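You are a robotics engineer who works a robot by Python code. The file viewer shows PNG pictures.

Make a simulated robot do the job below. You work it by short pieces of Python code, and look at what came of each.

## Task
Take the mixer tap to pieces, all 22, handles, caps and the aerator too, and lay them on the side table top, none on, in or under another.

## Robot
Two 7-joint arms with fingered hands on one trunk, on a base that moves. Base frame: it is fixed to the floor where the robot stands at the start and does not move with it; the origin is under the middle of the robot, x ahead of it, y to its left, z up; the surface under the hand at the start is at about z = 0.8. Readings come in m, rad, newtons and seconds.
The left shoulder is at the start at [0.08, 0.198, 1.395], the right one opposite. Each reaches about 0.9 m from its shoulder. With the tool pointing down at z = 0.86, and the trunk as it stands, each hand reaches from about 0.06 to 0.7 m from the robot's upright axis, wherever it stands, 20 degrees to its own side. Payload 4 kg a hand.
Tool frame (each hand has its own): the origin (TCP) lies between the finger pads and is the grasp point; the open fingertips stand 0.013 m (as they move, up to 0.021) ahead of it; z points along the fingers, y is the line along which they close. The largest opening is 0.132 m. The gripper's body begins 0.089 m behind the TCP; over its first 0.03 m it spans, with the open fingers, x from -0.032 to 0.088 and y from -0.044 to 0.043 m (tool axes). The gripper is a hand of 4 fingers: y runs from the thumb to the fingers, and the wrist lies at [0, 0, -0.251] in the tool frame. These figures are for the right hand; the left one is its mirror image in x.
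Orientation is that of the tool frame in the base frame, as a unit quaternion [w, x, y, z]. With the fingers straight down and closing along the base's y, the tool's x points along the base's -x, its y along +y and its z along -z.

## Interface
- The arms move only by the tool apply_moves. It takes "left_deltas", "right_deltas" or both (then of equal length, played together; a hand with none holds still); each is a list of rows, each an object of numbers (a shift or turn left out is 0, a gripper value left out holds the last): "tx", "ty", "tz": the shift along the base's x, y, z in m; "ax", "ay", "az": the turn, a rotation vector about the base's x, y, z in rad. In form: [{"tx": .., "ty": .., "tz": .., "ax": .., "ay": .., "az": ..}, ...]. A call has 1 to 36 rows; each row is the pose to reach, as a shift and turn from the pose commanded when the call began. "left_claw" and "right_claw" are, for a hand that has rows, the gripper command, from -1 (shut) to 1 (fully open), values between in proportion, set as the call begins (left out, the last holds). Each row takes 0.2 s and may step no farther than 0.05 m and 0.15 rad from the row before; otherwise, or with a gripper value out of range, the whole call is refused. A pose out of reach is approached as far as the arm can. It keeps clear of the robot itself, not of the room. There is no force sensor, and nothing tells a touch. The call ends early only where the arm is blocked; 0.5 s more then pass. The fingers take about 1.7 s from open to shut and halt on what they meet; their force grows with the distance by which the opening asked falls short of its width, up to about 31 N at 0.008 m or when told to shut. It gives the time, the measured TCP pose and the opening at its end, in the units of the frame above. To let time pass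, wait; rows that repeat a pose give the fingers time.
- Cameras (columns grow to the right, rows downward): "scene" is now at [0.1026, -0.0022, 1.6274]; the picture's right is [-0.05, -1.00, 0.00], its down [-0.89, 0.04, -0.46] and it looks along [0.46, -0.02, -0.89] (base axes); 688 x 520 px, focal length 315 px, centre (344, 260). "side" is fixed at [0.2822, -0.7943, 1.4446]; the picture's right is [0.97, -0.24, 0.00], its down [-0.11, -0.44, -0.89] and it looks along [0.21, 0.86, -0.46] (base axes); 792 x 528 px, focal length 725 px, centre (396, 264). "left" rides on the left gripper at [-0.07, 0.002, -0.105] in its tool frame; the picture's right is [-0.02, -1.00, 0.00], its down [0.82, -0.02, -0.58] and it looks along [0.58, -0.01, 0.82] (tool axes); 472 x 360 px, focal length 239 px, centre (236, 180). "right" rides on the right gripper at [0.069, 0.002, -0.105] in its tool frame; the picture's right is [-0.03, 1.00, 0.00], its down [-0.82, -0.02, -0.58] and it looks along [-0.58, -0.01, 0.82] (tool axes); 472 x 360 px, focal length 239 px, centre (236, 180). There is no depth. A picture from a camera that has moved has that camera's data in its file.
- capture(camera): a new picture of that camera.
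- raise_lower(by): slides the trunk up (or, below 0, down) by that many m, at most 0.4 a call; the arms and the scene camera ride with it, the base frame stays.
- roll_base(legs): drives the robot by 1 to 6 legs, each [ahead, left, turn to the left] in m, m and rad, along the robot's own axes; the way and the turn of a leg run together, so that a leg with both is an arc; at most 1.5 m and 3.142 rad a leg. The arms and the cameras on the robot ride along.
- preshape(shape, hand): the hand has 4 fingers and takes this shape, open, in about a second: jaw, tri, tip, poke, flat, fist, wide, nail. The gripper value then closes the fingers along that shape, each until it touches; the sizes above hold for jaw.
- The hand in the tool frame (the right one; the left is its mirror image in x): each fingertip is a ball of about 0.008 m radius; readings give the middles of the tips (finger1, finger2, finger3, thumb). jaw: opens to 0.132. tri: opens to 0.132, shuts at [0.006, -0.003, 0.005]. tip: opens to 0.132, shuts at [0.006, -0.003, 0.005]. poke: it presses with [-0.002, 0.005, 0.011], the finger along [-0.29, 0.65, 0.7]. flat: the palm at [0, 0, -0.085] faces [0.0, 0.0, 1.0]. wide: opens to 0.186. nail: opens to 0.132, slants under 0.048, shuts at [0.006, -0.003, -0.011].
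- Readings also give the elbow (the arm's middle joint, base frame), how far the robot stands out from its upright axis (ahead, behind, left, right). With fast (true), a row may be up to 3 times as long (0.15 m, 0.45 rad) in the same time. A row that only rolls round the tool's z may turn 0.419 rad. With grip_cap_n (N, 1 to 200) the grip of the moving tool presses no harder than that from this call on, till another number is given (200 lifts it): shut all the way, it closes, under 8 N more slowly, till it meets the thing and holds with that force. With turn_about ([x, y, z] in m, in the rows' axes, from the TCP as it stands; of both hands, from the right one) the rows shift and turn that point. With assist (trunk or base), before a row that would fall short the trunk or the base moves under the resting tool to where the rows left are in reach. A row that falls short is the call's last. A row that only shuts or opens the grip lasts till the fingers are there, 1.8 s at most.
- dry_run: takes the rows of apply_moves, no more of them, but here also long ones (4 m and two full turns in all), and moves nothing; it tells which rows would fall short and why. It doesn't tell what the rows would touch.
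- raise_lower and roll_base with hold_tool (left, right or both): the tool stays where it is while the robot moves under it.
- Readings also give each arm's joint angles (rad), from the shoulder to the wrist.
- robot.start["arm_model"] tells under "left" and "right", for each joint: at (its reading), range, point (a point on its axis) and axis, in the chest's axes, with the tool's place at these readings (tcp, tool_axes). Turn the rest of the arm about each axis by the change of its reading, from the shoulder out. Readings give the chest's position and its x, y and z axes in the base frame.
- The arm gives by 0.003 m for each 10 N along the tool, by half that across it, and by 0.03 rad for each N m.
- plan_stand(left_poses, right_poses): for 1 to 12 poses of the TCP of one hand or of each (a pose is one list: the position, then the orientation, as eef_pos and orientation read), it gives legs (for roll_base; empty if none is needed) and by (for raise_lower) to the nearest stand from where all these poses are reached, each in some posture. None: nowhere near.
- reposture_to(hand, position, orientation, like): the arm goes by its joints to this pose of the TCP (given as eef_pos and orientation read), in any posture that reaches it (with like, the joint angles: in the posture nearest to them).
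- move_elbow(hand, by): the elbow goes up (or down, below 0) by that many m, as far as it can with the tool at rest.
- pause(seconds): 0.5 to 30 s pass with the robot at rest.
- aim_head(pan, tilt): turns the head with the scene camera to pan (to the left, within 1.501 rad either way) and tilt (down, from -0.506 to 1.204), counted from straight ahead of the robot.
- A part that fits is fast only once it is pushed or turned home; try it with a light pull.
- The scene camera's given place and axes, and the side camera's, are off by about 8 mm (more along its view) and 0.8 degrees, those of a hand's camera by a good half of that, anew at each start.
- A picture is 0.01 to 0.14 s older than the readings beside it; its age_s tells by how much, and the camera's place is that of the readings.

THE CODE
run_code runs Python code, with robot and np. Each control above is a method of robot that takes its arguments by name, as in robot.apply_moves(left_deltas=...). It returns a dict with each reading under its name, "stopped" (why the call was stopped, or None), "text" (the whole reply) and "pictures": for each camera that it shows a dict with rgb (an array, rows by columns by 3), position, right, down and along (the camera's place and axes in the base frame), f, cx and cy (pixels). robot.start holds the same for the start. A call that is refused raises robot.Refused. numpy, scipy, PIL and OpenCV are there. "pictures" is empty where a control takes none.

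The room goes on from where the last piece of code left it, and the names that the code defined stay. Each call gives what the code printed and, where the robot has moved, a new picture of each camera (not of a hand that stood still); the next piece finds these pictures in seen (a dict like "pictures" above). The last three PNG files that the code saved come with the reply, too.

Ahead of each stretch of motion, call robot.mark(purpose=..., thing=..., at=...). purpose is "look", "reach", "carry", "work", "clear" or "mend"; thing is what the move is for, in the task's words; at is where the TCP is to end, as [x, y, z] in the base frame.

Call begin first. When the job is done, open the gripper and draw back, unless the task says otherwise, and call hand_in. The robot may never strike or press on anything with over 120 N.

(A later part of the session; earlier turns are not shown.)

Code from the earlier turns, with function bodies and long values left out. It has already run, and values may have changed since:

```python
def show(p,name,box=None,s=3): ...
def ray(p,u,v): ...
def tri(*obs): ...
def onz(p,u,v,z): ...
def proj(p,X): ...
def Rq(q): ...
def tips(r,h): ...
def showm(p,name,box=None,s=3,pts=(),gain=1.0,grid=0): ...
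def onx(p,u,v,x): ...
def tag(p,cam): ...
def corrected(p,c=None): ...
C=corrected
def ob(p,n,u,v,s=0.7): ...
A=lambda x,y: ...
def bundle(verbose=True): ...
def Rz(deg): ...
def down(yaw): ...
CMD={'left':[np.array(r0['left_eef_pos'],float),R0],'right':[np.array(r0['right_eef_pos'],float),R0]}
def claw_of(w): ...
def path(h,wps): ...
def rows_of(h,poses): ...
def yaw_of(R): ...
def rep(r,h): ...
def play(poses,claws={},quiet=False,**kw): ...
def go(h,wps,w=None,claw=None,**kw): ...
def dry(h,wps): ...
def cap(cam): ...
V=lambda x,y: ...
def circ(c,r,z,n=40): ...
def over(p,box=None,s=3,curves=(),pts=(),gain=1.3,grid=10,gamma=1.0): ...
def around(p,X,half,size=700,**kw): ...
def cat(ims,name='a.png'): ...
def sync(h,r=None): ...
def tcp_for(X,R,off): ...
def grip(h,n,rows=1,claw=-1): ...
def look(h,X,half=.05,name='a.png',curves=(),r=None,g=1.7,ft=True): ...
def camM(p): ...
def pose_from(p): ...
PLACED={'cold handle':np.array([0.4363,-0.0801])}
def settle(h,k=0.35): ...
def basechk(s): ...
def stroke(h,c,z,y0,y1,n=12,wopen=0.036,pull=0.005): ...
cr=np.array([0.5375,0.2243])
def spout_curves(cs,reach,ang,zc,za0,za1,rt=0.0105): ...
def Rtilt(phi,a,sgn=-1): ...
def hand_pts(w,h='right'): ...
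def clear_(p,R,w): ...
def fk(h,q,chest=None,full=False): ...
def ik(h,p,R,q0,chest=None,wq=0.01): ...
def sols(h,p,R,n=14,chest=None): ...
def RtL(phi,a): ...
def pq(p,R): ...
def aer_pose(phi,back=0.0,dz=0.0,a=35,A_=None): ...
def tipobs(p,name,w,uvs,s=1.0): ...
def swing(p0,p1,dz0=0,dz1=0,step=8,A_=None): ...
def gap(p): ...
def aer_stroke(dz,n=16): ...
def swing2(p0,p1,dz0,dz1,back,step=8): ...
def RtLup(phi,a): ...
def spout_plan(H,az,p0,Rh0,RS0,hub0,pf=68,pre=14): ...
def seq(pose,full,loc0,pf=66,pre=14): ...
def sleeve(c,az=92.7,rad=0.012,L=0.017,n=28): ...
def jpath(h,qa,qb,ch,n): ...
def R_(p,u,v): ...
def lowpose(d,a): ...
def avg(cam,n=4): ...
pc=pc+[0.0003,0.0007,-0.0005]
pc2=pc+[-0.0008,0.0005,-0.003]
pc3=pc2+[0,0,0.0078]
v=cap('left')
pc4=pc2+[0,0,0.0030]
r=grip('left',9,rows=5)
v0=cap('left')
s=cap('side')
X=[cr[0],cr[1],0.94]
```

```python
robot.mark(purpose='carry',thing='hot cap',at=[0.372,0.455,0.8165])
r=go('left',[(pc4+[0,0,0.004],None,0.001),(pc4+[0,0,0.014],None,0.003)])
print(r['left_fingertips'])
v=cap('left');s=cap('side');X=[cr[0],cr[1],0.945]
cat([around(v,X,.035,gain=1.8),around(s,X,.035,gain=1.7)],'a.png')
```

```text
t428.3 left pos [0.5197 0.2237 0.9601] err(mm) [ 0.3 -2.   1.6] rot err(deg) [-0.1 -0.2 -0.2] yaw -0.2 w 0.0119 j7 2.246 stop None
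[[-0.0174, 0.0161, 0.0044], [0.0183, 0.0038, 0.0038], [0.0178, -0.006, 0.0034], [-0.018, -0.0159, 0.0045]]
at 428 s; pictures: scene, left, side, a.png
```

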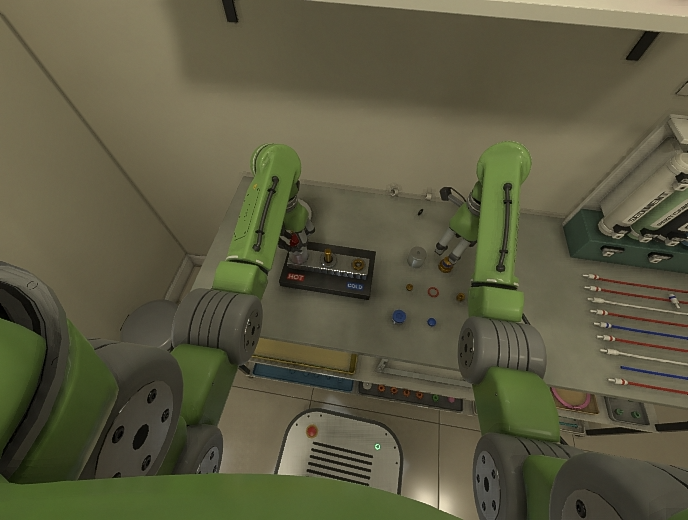

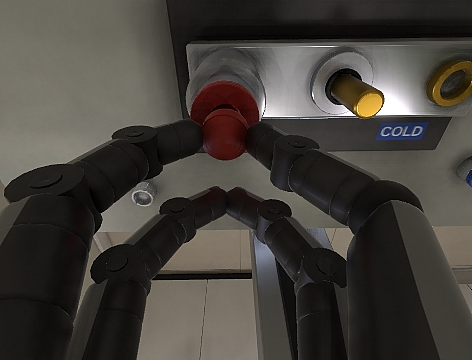

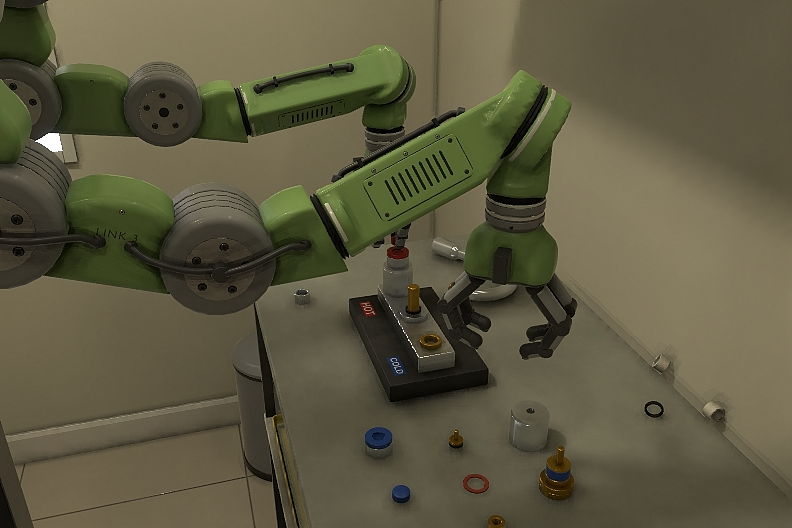

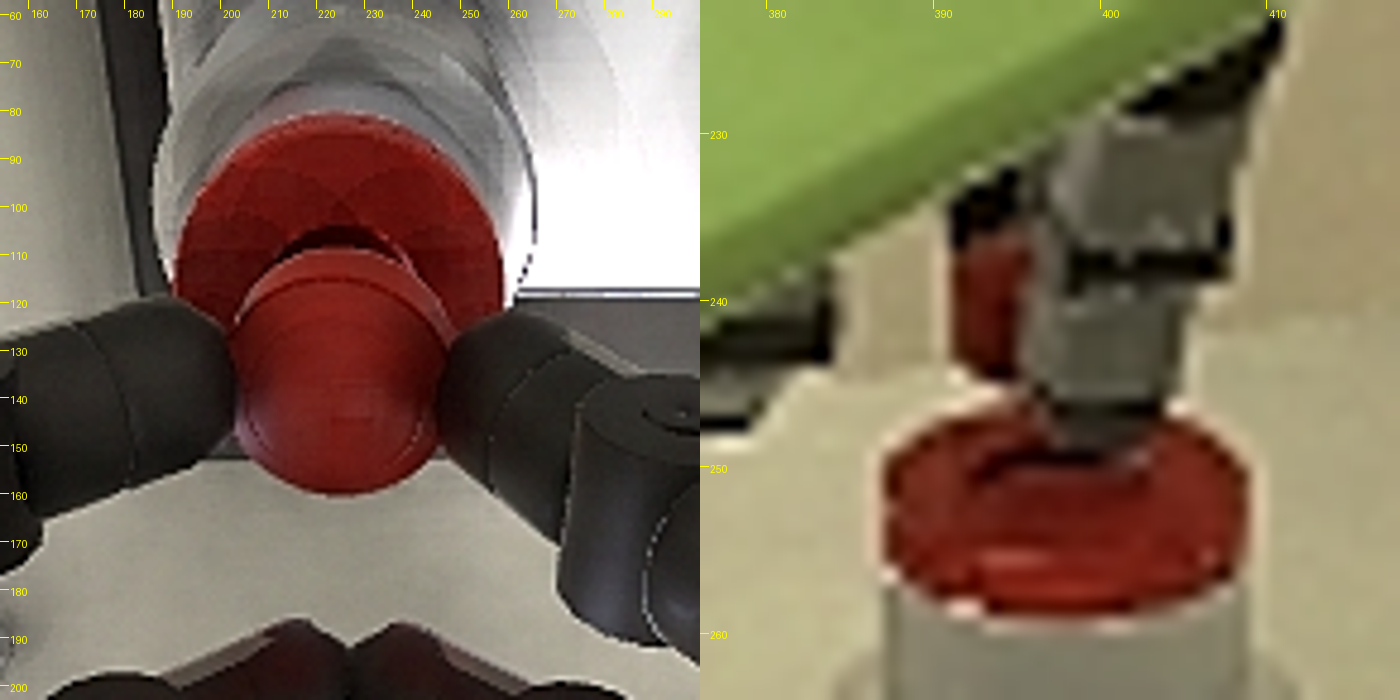

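```python
dst=np.array([0.39,0.455]);pt=np.array([dst[0]-0.018,dst[1],0.8158])
p=CMD['left'][0]
r=go('left',[(p+[-0.02,0.035,0.008],None,0.02),(pt+[0.02,-0.03,0.07],None,0.04),(pt+[0,0,0.02],None,0.025),(pt+[0,0,0.004],None,0.008),(pt,None,0.002)])
print(r['left_fingertips'])
v=cap('left');s=cap('side');X=[*dst,0.81]
cat([around(v,X,.04,gain=1.8),around(s,X,.05,gain=1.7)],'a.png')
```

```text
t431.8 left pos [0.3725 0.4549 0.8156] err(mm) [ 0.5 -0.1 -0.2] rot err(deg) [ 0.1 -0.1 -0.2] yaw -0.2 w 0.0118 j7 1.407 stop None
[[-0.0187, 0.0171, 0.0048], [0.0183, 0.0038, 0.0038], [0.0178, -0.006, 0.0034], [-0.018, -0.0159, 0.0045]]
at 432 s; pictures: scene, left, side, a.png
```

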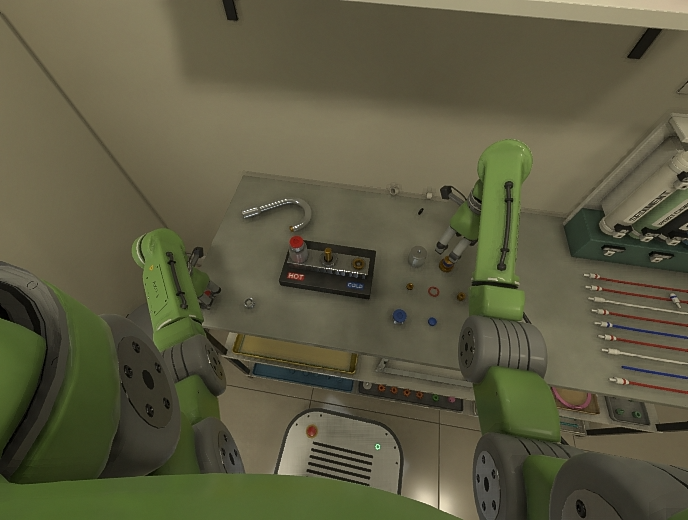

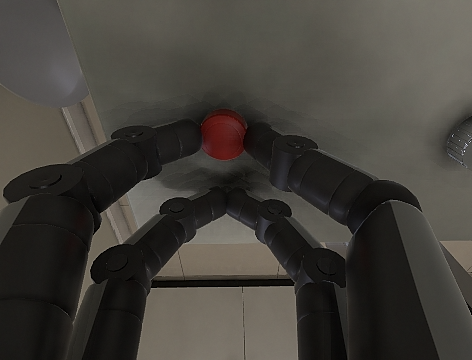

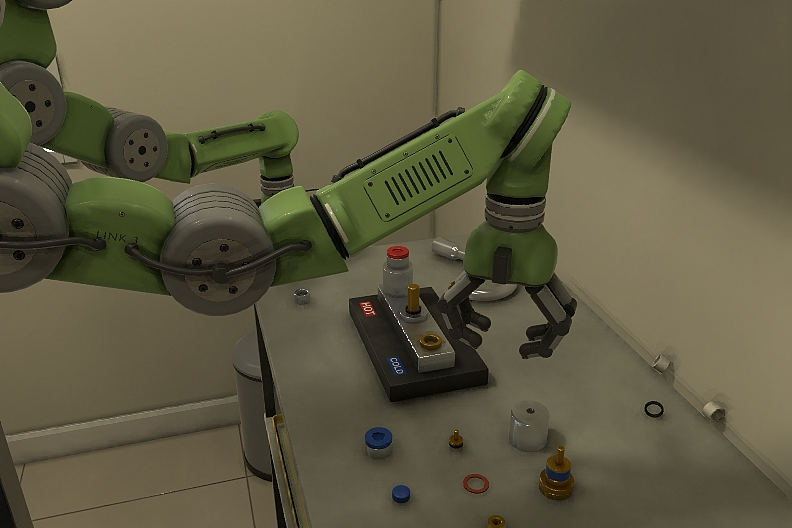

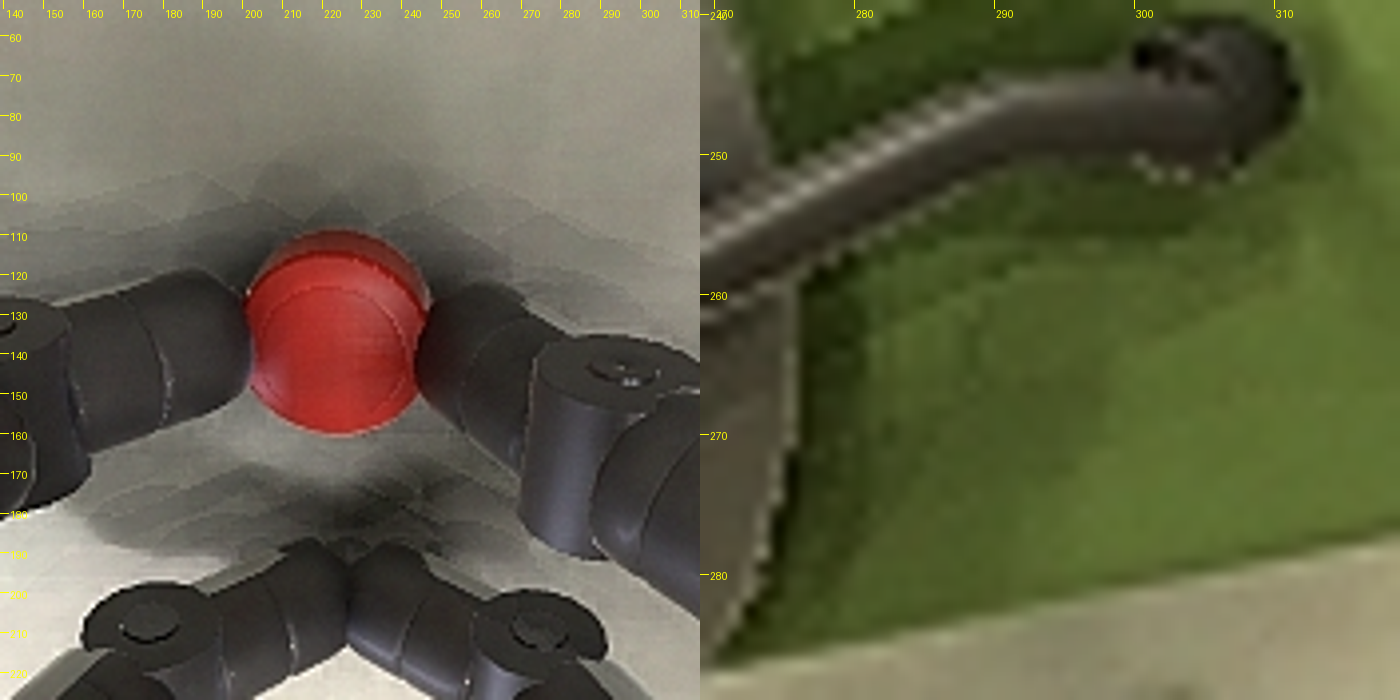

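```python
PLACED['hot cap']=(0.39,0.455)
robot.mark(purpose='clear',thing='hot cap',at=[0.38,0.44,0.86])
p=CMD['left'][0].copy()
r=go('left',[(p+[0,0,0.0005],None,0.0002)],w=0.034,quiet=True)
robot.mark(purpose='reach',thing='hot handle',at=[0.5383,0.2252,0.9275])
ph=np.array([0.5378,0.2260,0.9265])
r=go('left',[(p+[0.003,-0.004,0.035],None,0.018),(ph+[-0.05,0.07,0.04],None,0.04),(ph+[0,0,0.03],None,0.03)],w=0.046)
v,s=look('left',[cr[0],cr[1],0.93],.05,curves=[circ(np.array([0.5383,0.2252]),0.0175,0.93)],g=1.7)
```

```text
t437.1 left pos [0.5386 0.2251 0.9546] err(mm) [ 0.8 -0.9 -1.9] rot err(deg) [0.  0.1 0. ] yaw 0.0 w 0.046 j7 2.246 stop None
at 437 s; pictures: scene, left, side, a.png
```

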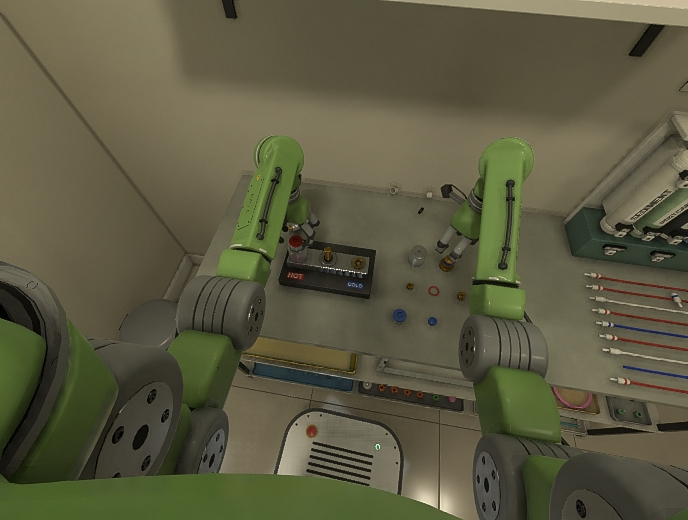

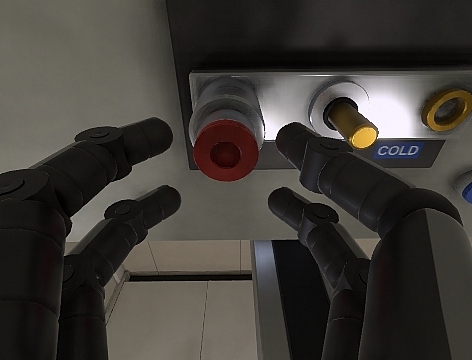

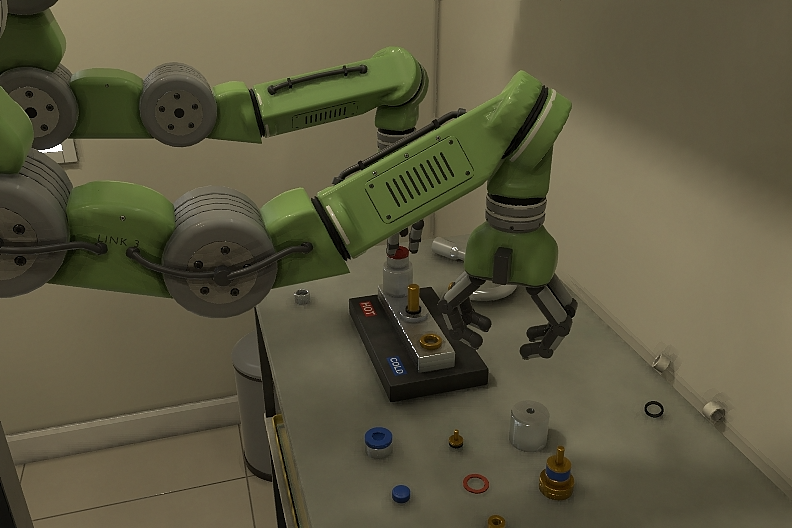

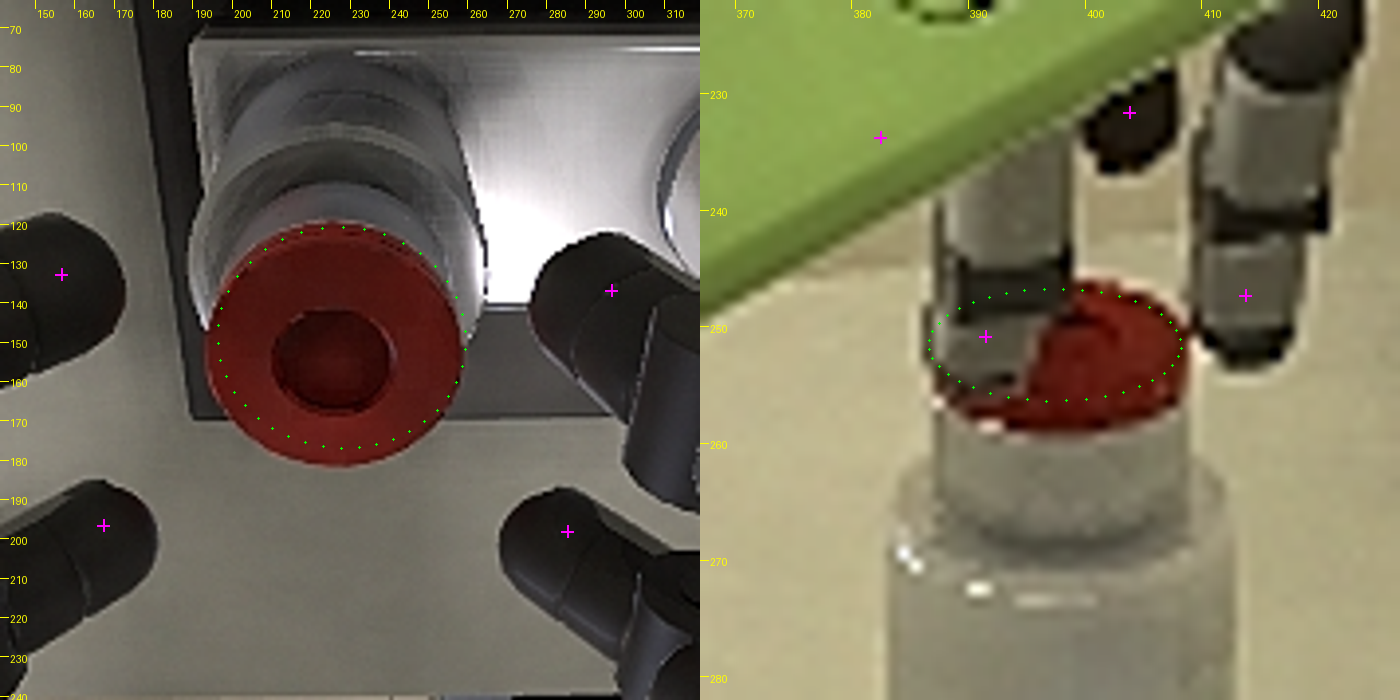

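```python
ph=np.array([0.5378,0.2260,0.9278])
r=go('left',[(ph,None,0.01)],quiet=True)
r=grip('left',10,rows=2)
robot.mark(purpose='work',thing='hot handle',at=[0.5378,0.226,0.965])
r=go('left',[(ph+[0,0,0.006],None,0.002),(ph+[0,0,0.036],None,0.008)])
print(r['left_fingertips'])
v,s=look('left',[cr[0],cr[1],0.94],.05,ft=False)
```

```text
t440.7 left pos [0.5371 0.2248 0.9266] err(mm) [-0.7 -1.2 -1.2] rot err(deg) [0. 0. 0.] yaw 0.0 w 0.0159 j7 2.199 stop None
[[-0.018, 0.015, 0.0054], [0.018, 0.0141, 0.0041], [0.0174, -0.0157, 0.0043], [-0.0192, -0.0154, 0.0052]]
t442.6 left pos [0.5366 0.2249 0.9632] err(mm) [-1.2 -1.1 -0.6] rot err(deg) [ 0.  -0.1  0. ] yaw 0.0 w 0.0153 j7 2.255 stop None
[[-0.0175, 0.0144, 0.0047], [0.0184, 0.0122, 0.004], [0.0177, -0.0142, 0.0041], [-0.0191, -0.0136, 0.0052]]
at 443 s; pictures: scene, left, side, a.png
```

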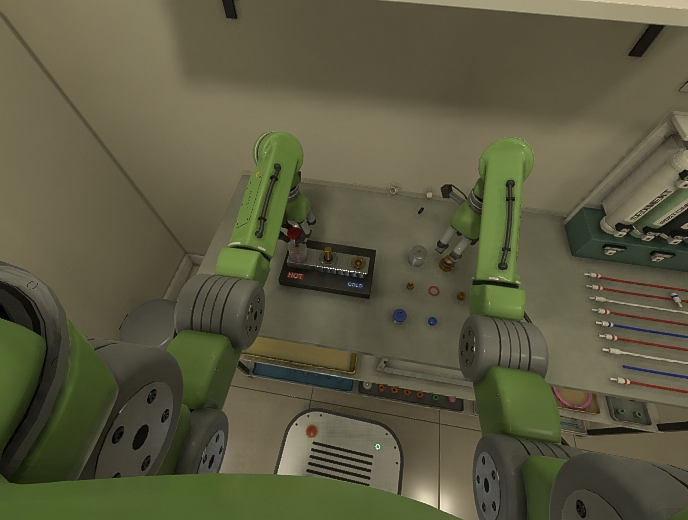

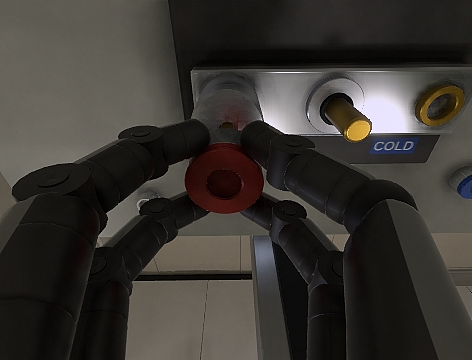

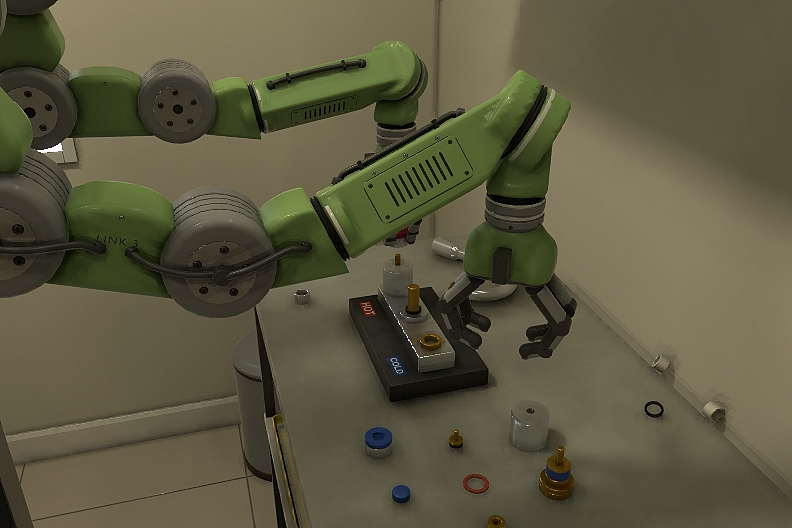

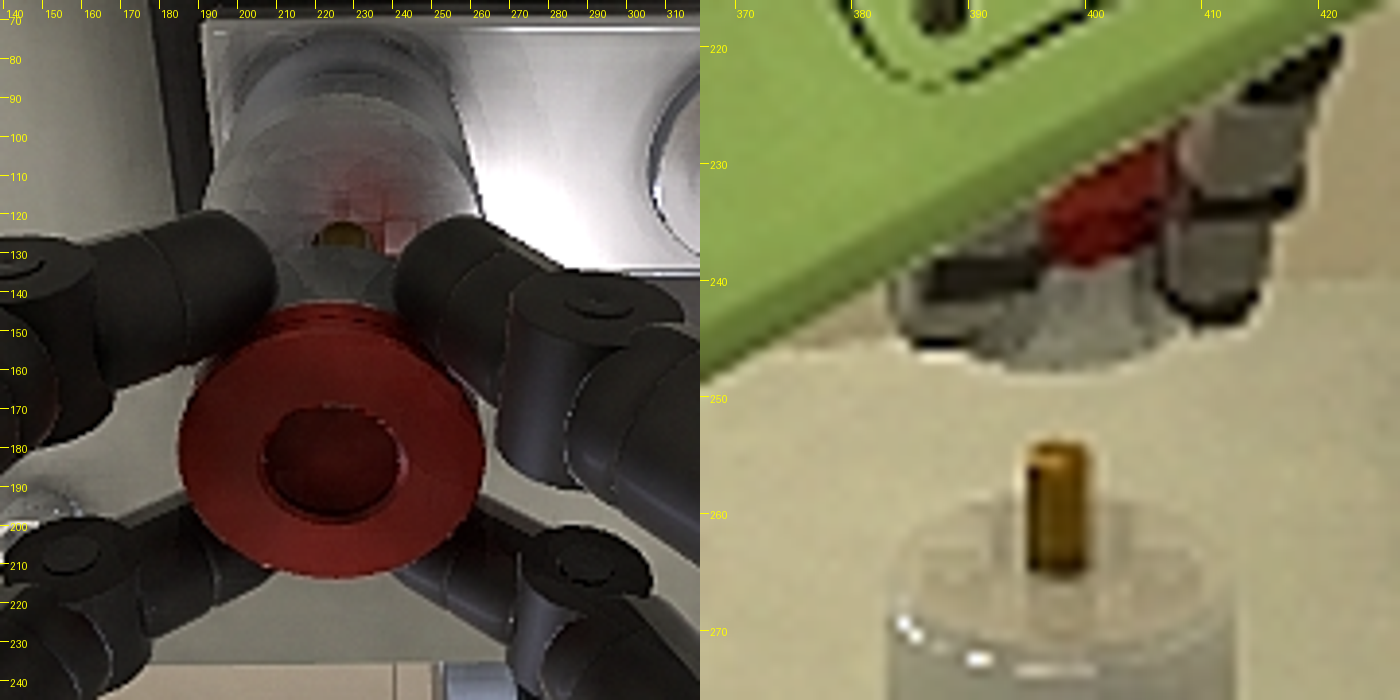

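```python
dst=np.array([0.47,0.458]);pt=np.array([*dst,0.8177])
robot.mark(purpose='carry',thing='hot handle',at=[float(x) for x in pt])
p=CMD['left'][0]
r=go('left',[(p+[-0.012,0.04,0.002],None,0.02),(pt+[0.01,-0.035,0.07],None,0.04),(pt+[0,0,0.02],None,0.025),(pt+[0,0,0.004],None,0.008),(pt,None,0.002)])
v0=cap('left');print(r['left_fingertips'])
PLACED['hot handle']=tuple(dst)
robot.mark(purpose='clear',thing='hot handle',at=[0.475,0.45,0.86])
r=go('left',[(pt+[0,0,0.0005],None,0.0002)],w=0.044,quiet=True)
v1=cap('left')
robot.mark(purpose='reach',thing='hot shroud',at=[0.5383,0.2252,0.894])
ph=np.array([0.5385,0.2262,0.894])
r=go('left',[(pt+[0.002,-0.002,0.04],None,0.02),(ph+[-0.025,0.08,0.065],None,0.04),(ph+[0,0,0.055],None,0.03),(ph+[0,0,0.04],None,0.015)],w=0.064)
v=cap('left');X=[*dst,0.815]
cat([around(v0,X,.04,size=400,gain=1.6),around(v1,X,.04,size=400,gain=1.6),around(v,[cr[0],cr[1],0.908],.055,size=600,gain=1.5,pts=tips(r,'left'),curves=[circ(np.array([0.5383,0.2252]),0.024,0.908)])],'a.png')
```

```text
t445.9 left pos [0.47   0.4581 0.8167] err(mm) [ 0.   0.1 -1. ] rot err(deg) [-0.1  0.   0. ] yaw 0.0 w 0.0152 j7 1.515 stop None
[[-0.0175, 0.0144, 0.0047], [0.018, 0.014, 0.0038], [0.0177, -0.0142, 0.0041], [-0.0191, -0.0136, 0.0052]]
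t450.4 left pos [0.5414 0.2244 0.9349] err(mm) [ 2.9 -1.8  0.9] rot err(deg) [0.  0.1 0. ] yaw 0.0 w 0.0636 j7 2.201 stop None
at 450 s; pictures: scene, left, side, a.png
```

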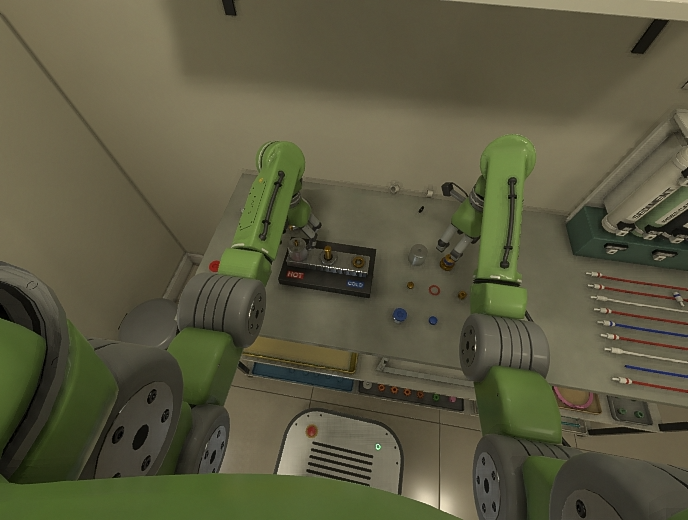

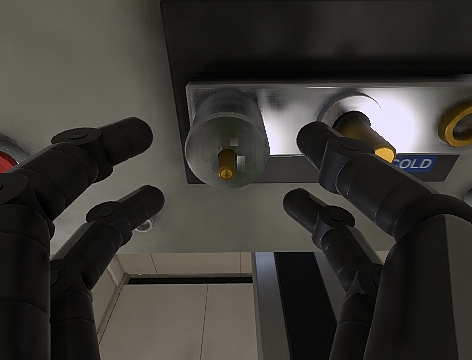

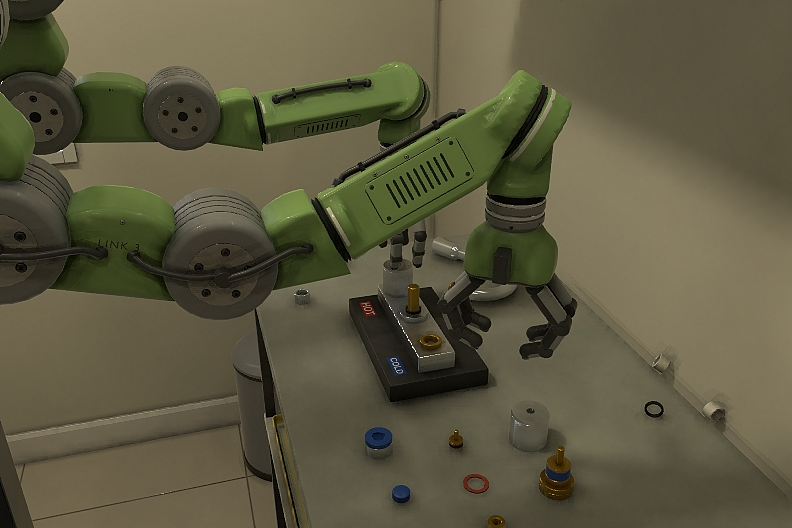

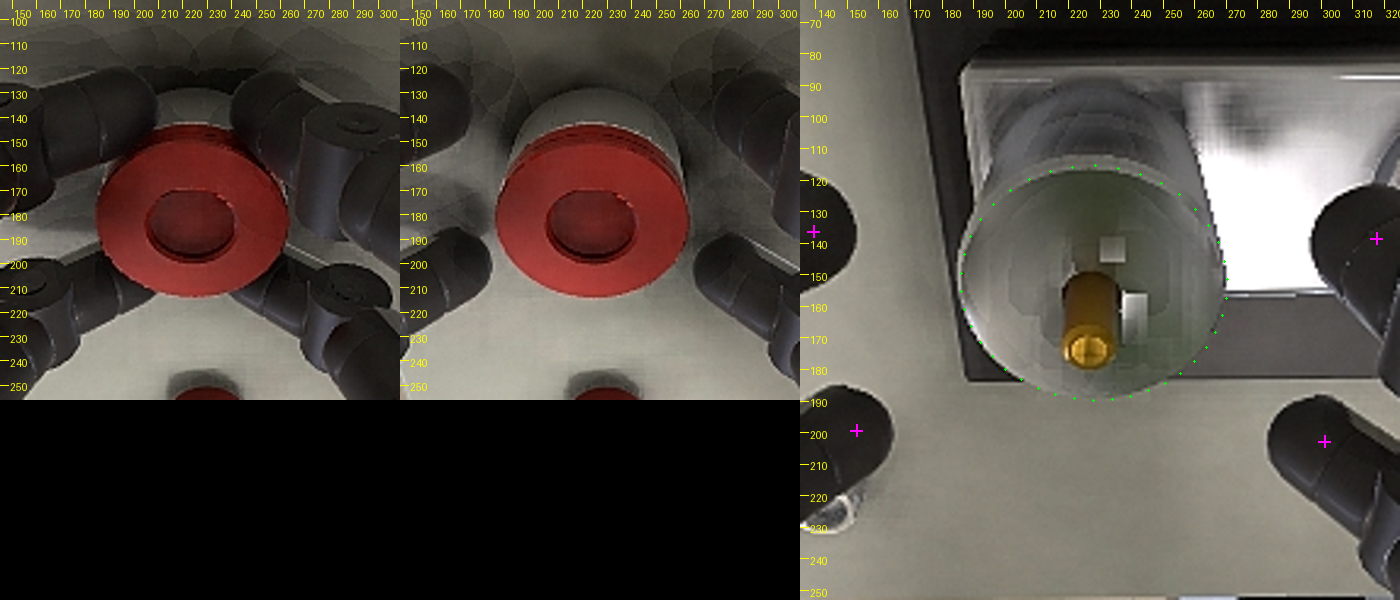

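```python
ph=np.array([0.5372,0.2262,0.894])
r=go('left',[(ph,None,0.014)],quiet=True)
r=grip('left',14,rows=2)
robot.mark(purpose='work',thing='hot shroud',at=[0.5372,0.2262,0.975])
r=go('left',[(ph+[0,0,0.008],None,0.003),(ph+[0,0,0.081],None,0.012)])
print(r['left_fingertips'])
v,s=look('left',[cr[0],cr[1],0.93],.07,ft=False)
```

```text
t453.3 left pos [0.5389 0.2252 0.8939] err(mm) [ 1.7 -1.  -0.1] rot err(deg) [0. 0. 0.] yaw 0.0 w 0.0326 j7 2.14 stop None
[[-0.0181, 0.0233, 0.0046], [0.0183, 0.0249, 0.0033], [0.0186, -0.0231, 0.0044], [-0.0194, -0.0227, 0.0048]]
t455.7 left pos [0.538  0.2232 0.9746] err(mm) [ 0.8 -3.  -0.4] rot err(deg) [ 0.  -0.1  0. ] yaw 0.0 w 0.0324 j7 2.262 stop None
[[-0.0181, 0.0233, 0.0046], [0.0183, 0.0249, 0.0033], [0.0186, -0.0231, 0.0044], [-0.0194, -0.0227, 0.0048]]
at 456 s; pictures: scene, left, side, a.png
```

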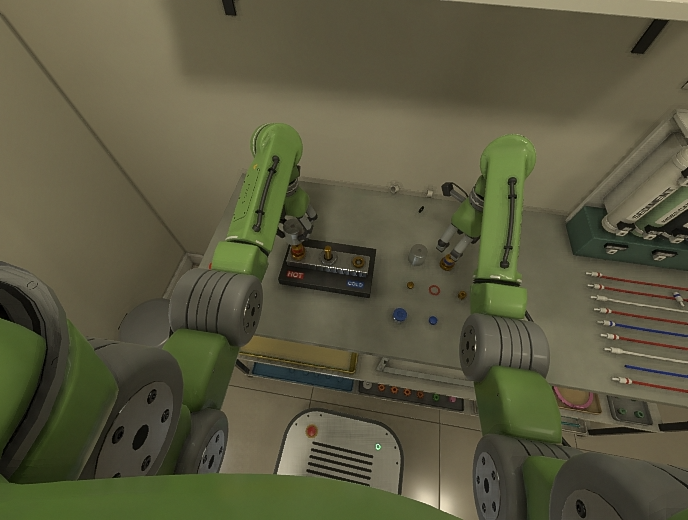

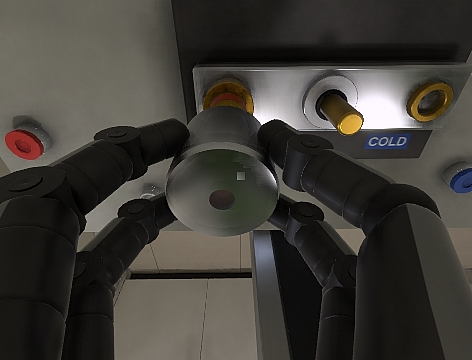

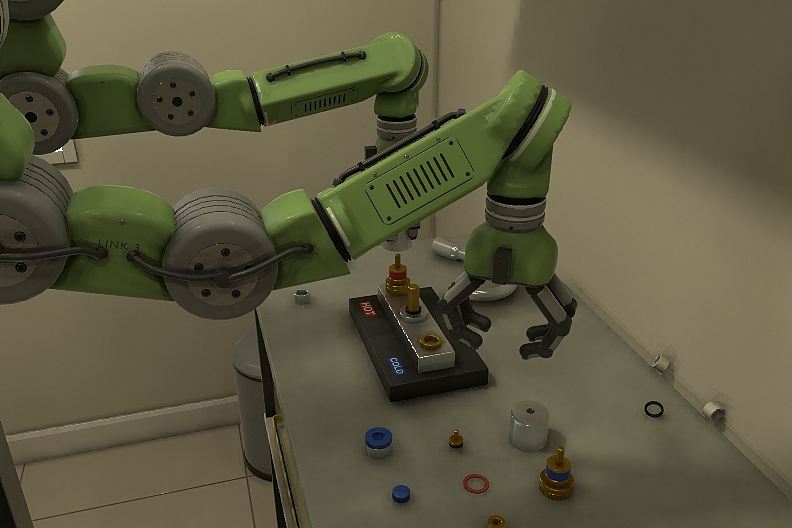

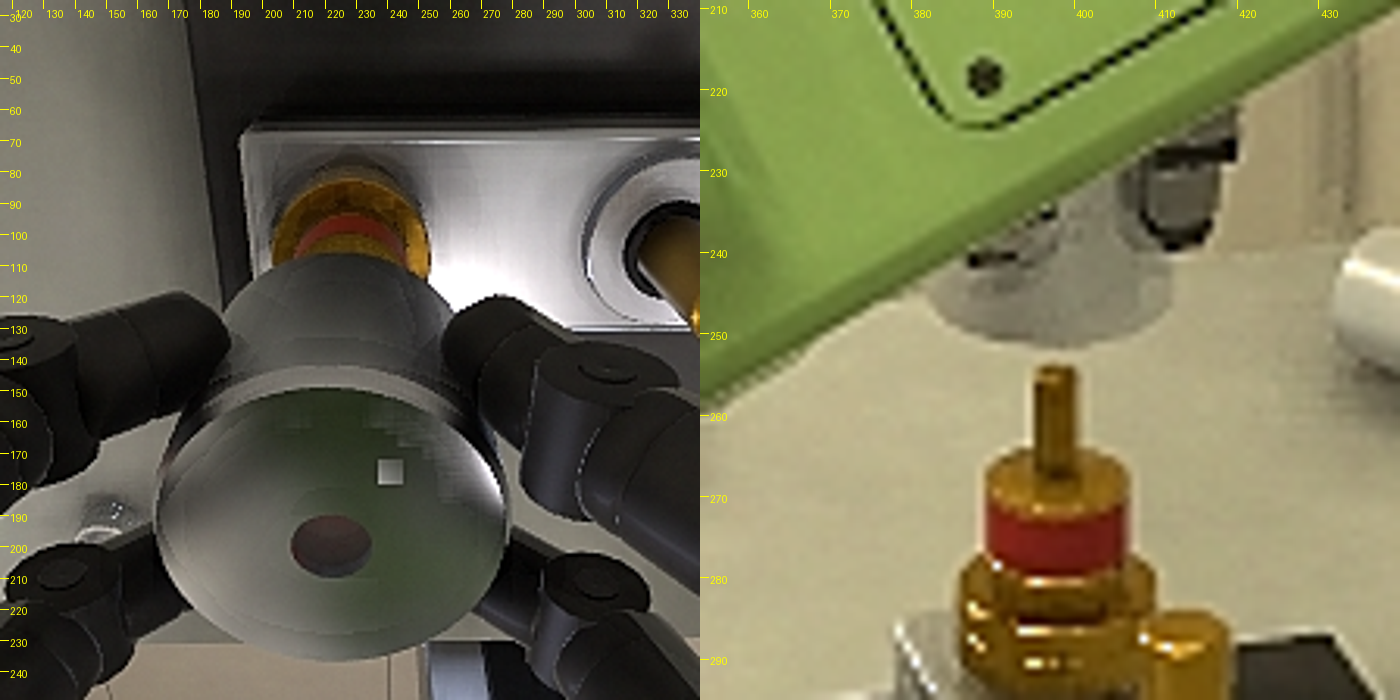

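```python
def toolpt(pic,u,vv,xt,r_):
    c=C(pic);d=c['along']+c['right']*(u-c['cx'])/c['f']+c['down']*(vv-c['cy'])/c['f']
    R=Rq(r_['left_orientation']);o=R.inv().apply(c['position']-np.array(r_['left_eef_pos']));d=R.inv().apply(d)
    return o+d*(xt-o[0])/d[0]
print('knuckles at opening 0.032',[np.round(toolpt(v,u_,v_,-0.027,r),3) for u_,v_ in ((122,134),(42,181),(8,195))])
dst=np.array([0.555,0.45]);pt=np.array([*dst,0.8345])
robot.mark(purpose='carry',thing='hot shroud',at=[float(x) for x in pt])
p=CMD['left'][0]
r=go('left',[(p+[0.003,0.045,0.0],None,0.022),(pt+[-0.003,-0.04,0.065],None,0.04),(pt+[0,0,0.02],None,0.025),(pt+[0,0,0.004],None,0.008),(pt,None,0.002)])
v0=cap('left');print(r['left_fingertips'])
PLACED['hot shroud']=tuple(dst)
robot.mark(purpose='clear',thing='hot shroud',at=[0.555,0.45,0.89])
r=go('left',[(pt+[0,0,0.0005],None,0.0002)],w=0.058,quiet=True)
v1=cap('left')
r=go('left',[(pt+[0,0,0.045],None,0.023)],quiet=True)
robot.mark(purpose='reach',thing='hot headwork',at=[0.5383,0.2252,0.878])
hw=np.array([0.5378,0.2262])
r=go('left',[([0.546,0.33,0.955],down(-45),0.03),([*hw,0.955],down(-95),0.03),([*hw,0.925],down(-105),0.015)],w=0.044)
v=cap('left');X=[*dst,0.83]
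cat([around(v0,X,.05,size=400,gain=1.6),around(v1,X,.05,size=400,gain=1.6),around(v,[cr[0],cr[1],0.89],.055,size=600,gain=1.5,pts=tips(r,'left'),curves=[circ(np.array([0.5383,0.2252]),0.02,0.88)])],'a.png')
```

```text
knuckles at opening 0.032 [array([-0.027,  0.037, -0.014]), array([-0.027,  0.046, -0.043]), array([-0.027,  0.05 , -0.049])]
t459.7 left pos [0.5544 0.4501 0.8351] err(mm) [-0.6  0.1  0.6] rot err(deg) [-0.1  0.   0. ] yaw 0.0 w 0.0316 j7 1.574 stop None
[[-0.0181, 0.0233, 0.0046], [0.0182, 0.0234, 0.0041], [0.0186, -0.0231, 0.0044], [-0.0194, -0.0227, 0.0048]]
t465.9 left pos [0.5374 0.2262 0.9256] err(mm) [-0.4  0.   0.6] rot err(deg) [-0.3  0.   0. ] yaw -105.0 w 0.0424 j7 0.443 stop None
at 466 s; pictures: scene, left, side, a.png
```

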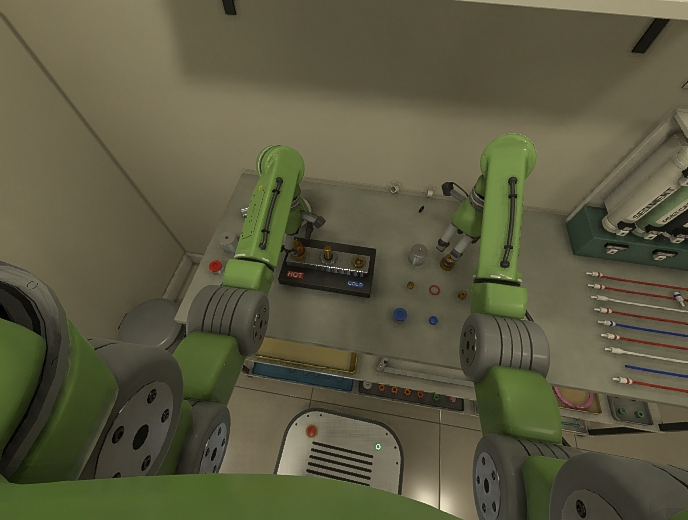

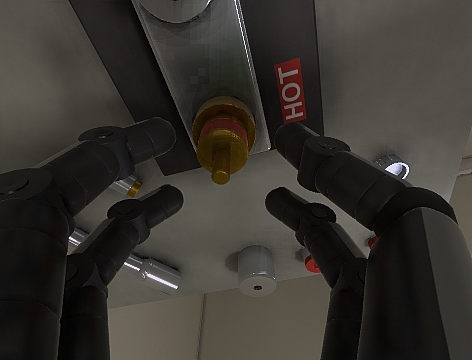

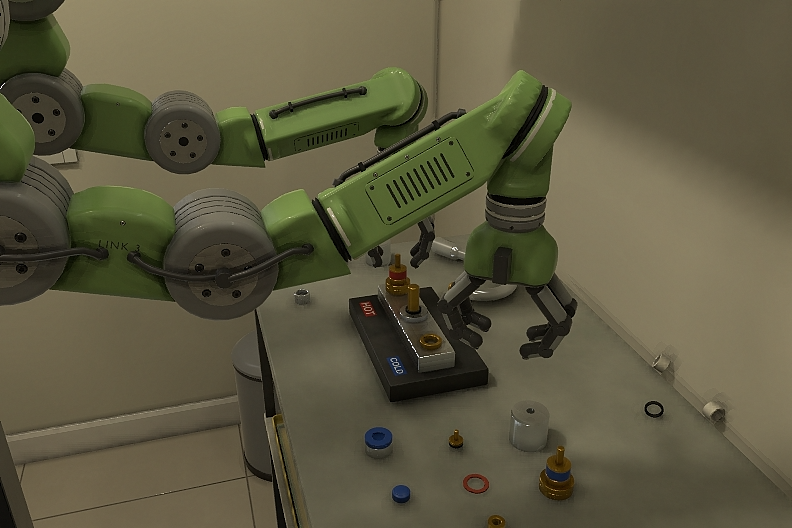

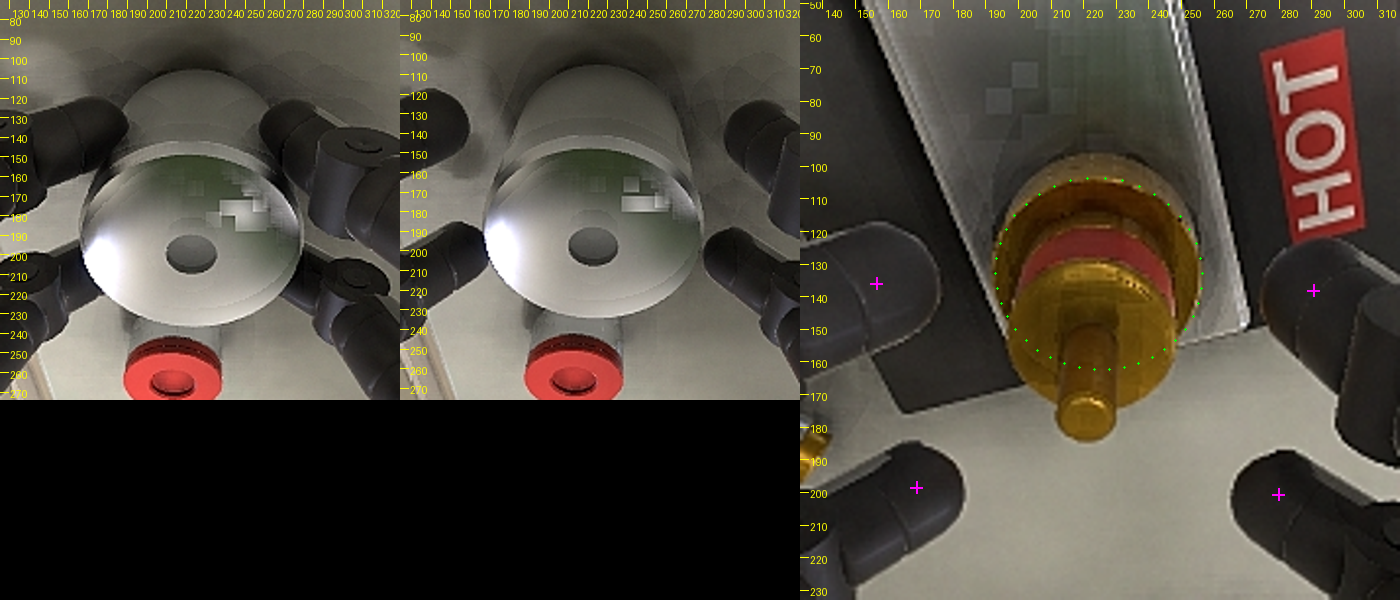

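```python
hw=np.array([0.5382,0.2260])
r=go('left',[([*hw,0.878],None,0.014)],quiet=True)
r=grip('left',20)
v0=cap('left')
robot.mark(purpose='work',thing='hot headwork',at=[0.5382,0.226,0.879])
r=go('left',[([*hw,0.8782],down(-85),None,0.07),([*hw,0.879],down(30),None,0.145)])
print(r['left_fingertips'],r['left_joint angles'])
v=cap('left');s=cap('side');X=[*hw,0.885]
cat([around(v0,X,.045,size=470,gain=1.6),around(v,X,.045,size=470,gain=1.6),around(s,X,.06,size=470,gain=1.6)],'a.png')
TURN=135
```

```text
t469.0 left pos [0.5383 0.2242 0.8774] err(mm) [ 0.1 -1.8 -0.6] rot err(deg) [-0.2  0.1  0. ] yaw -105.0 w 0.0207 j7 0.354 stop None
[[-0.0185, 0.0183, 0.0052], [0.0181, 0.0192, 0.0051], [0.0185, -0.019, 0.0057], [-0.0191, -0.0156, 0.0046]]
t473.3 left pos [0.541  0.2268 0.8774] err(mm) [ 2.8  0.8 -1.6] rot err(deg) [ 0.2 -0.2 -0.2] yaw 29.8 w 0.0176 j7 2.611 stop None
[[-0.0177, 0.0138, 0.0044], [0.018, 0.0176, 0.0042], [0.0178, -0.0184, 0.0052], [-0.0198, -0.0114, 0.003]] [0.056, -0.07, 1.285, 0.312, 0.579, -1.84, 2.611]
at 473 s; pictures: scene, left, side, a.png
```

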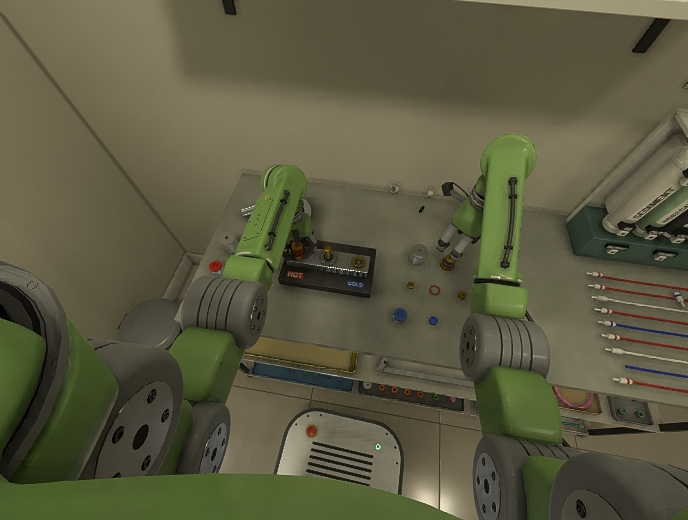

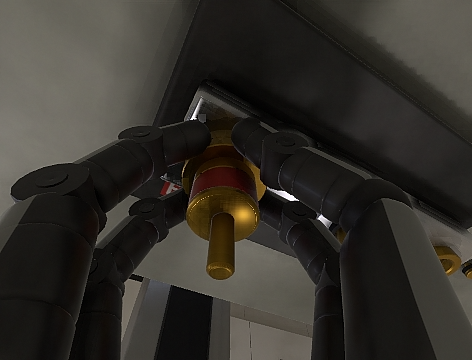

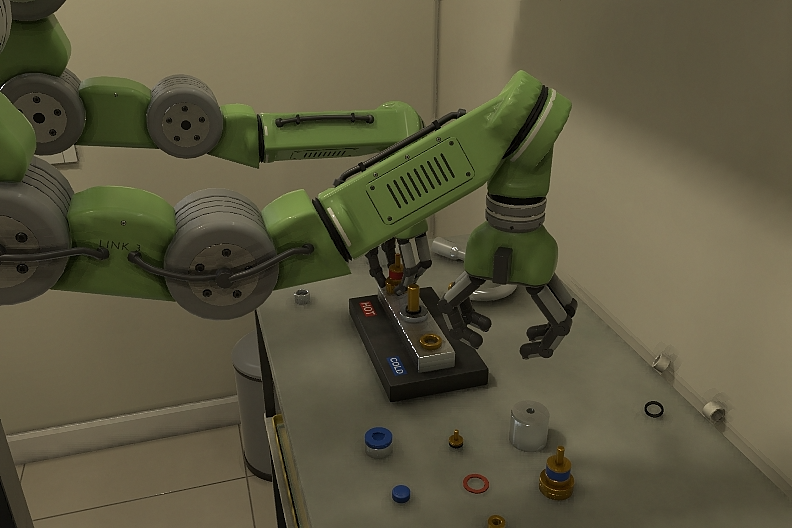

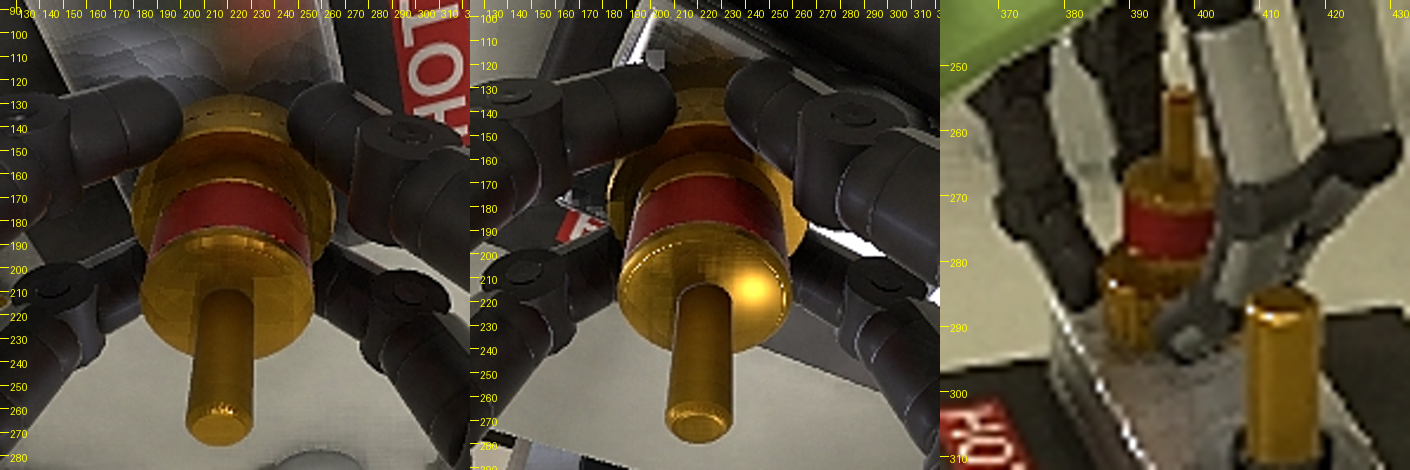

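```python
def rolls(c,z,y0,y1,step):
    n=int(np.ceil(abs(np.radians(y1-y0))/step))
    return [(np.array([*c,z]),down(y0+(y1-y0)*i/n)) for i in range(1,n+1)]
def stroke2(h,c,z,yfrom,y0,y1,n=12,wopen=0.037):
    go(h,[([*c,z],None)],w=wopen,quiet=True)
    play({h:rolls(c,z,yfrom,y0,0.4)},quiet=True)
    r=play({h:[tuple(CMD[h])]},{h:-1},grip_cap_n=n,quiet=True);f0=r[h+'_fingertips'];p0_=r[h+'_eef_pos']
    r=play({h:[(np.array([*c,z+0.0012]),down(y0))]+rolls(c,z+0.0012,y0,y1,0.26)})
    print(' start',p0_,np.round(np.array(f0)[:,1],4),'end',np.round(np.array(r[h+'_fingertips'])[:,1],4))
    return r
t=robot.dry_run(left_deltas=rows_of('left',rolls(hw,0.879,30,-275,0.4)))['text'];print(t[:200])
if t.startswith('every'):
    r=stroke2('left',hw,0.879,30,-275,32);TURN+=307
    v=cap('left');s=cap('side');X=[*hw,0.885]
    cat([around(v,X,.045,size=600,gain=1.6),around(s,X,.06,size=600,gain=1.6,grid=5)],'a.png')
```

```text
every row is in reach
left fingertips at the last pose, as now bent (base frame): [[0.526, 0.245, 0.875], [0.519, 0.209, 0.874], [0.556, 0.206, 0.874], [0.551, 0.244, 0.876]]
t484.4 left pos [0.5381 0.2258 0.8802] err(mm) [-0.1 -0.2  0. ] rot err(deg) [-0.1 -0.   0.2] yaw 32.2 w 0.0223 j7 2.618 stop None
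 start [0.5375, 0.2251, 0.8788] [ 0.0168  0.0159 -0.0193 -0.0193] end [ 0.0168  0.0159 -0.018  -0.0186]
at 484 s; pictures: scene, left, side, a.png
```

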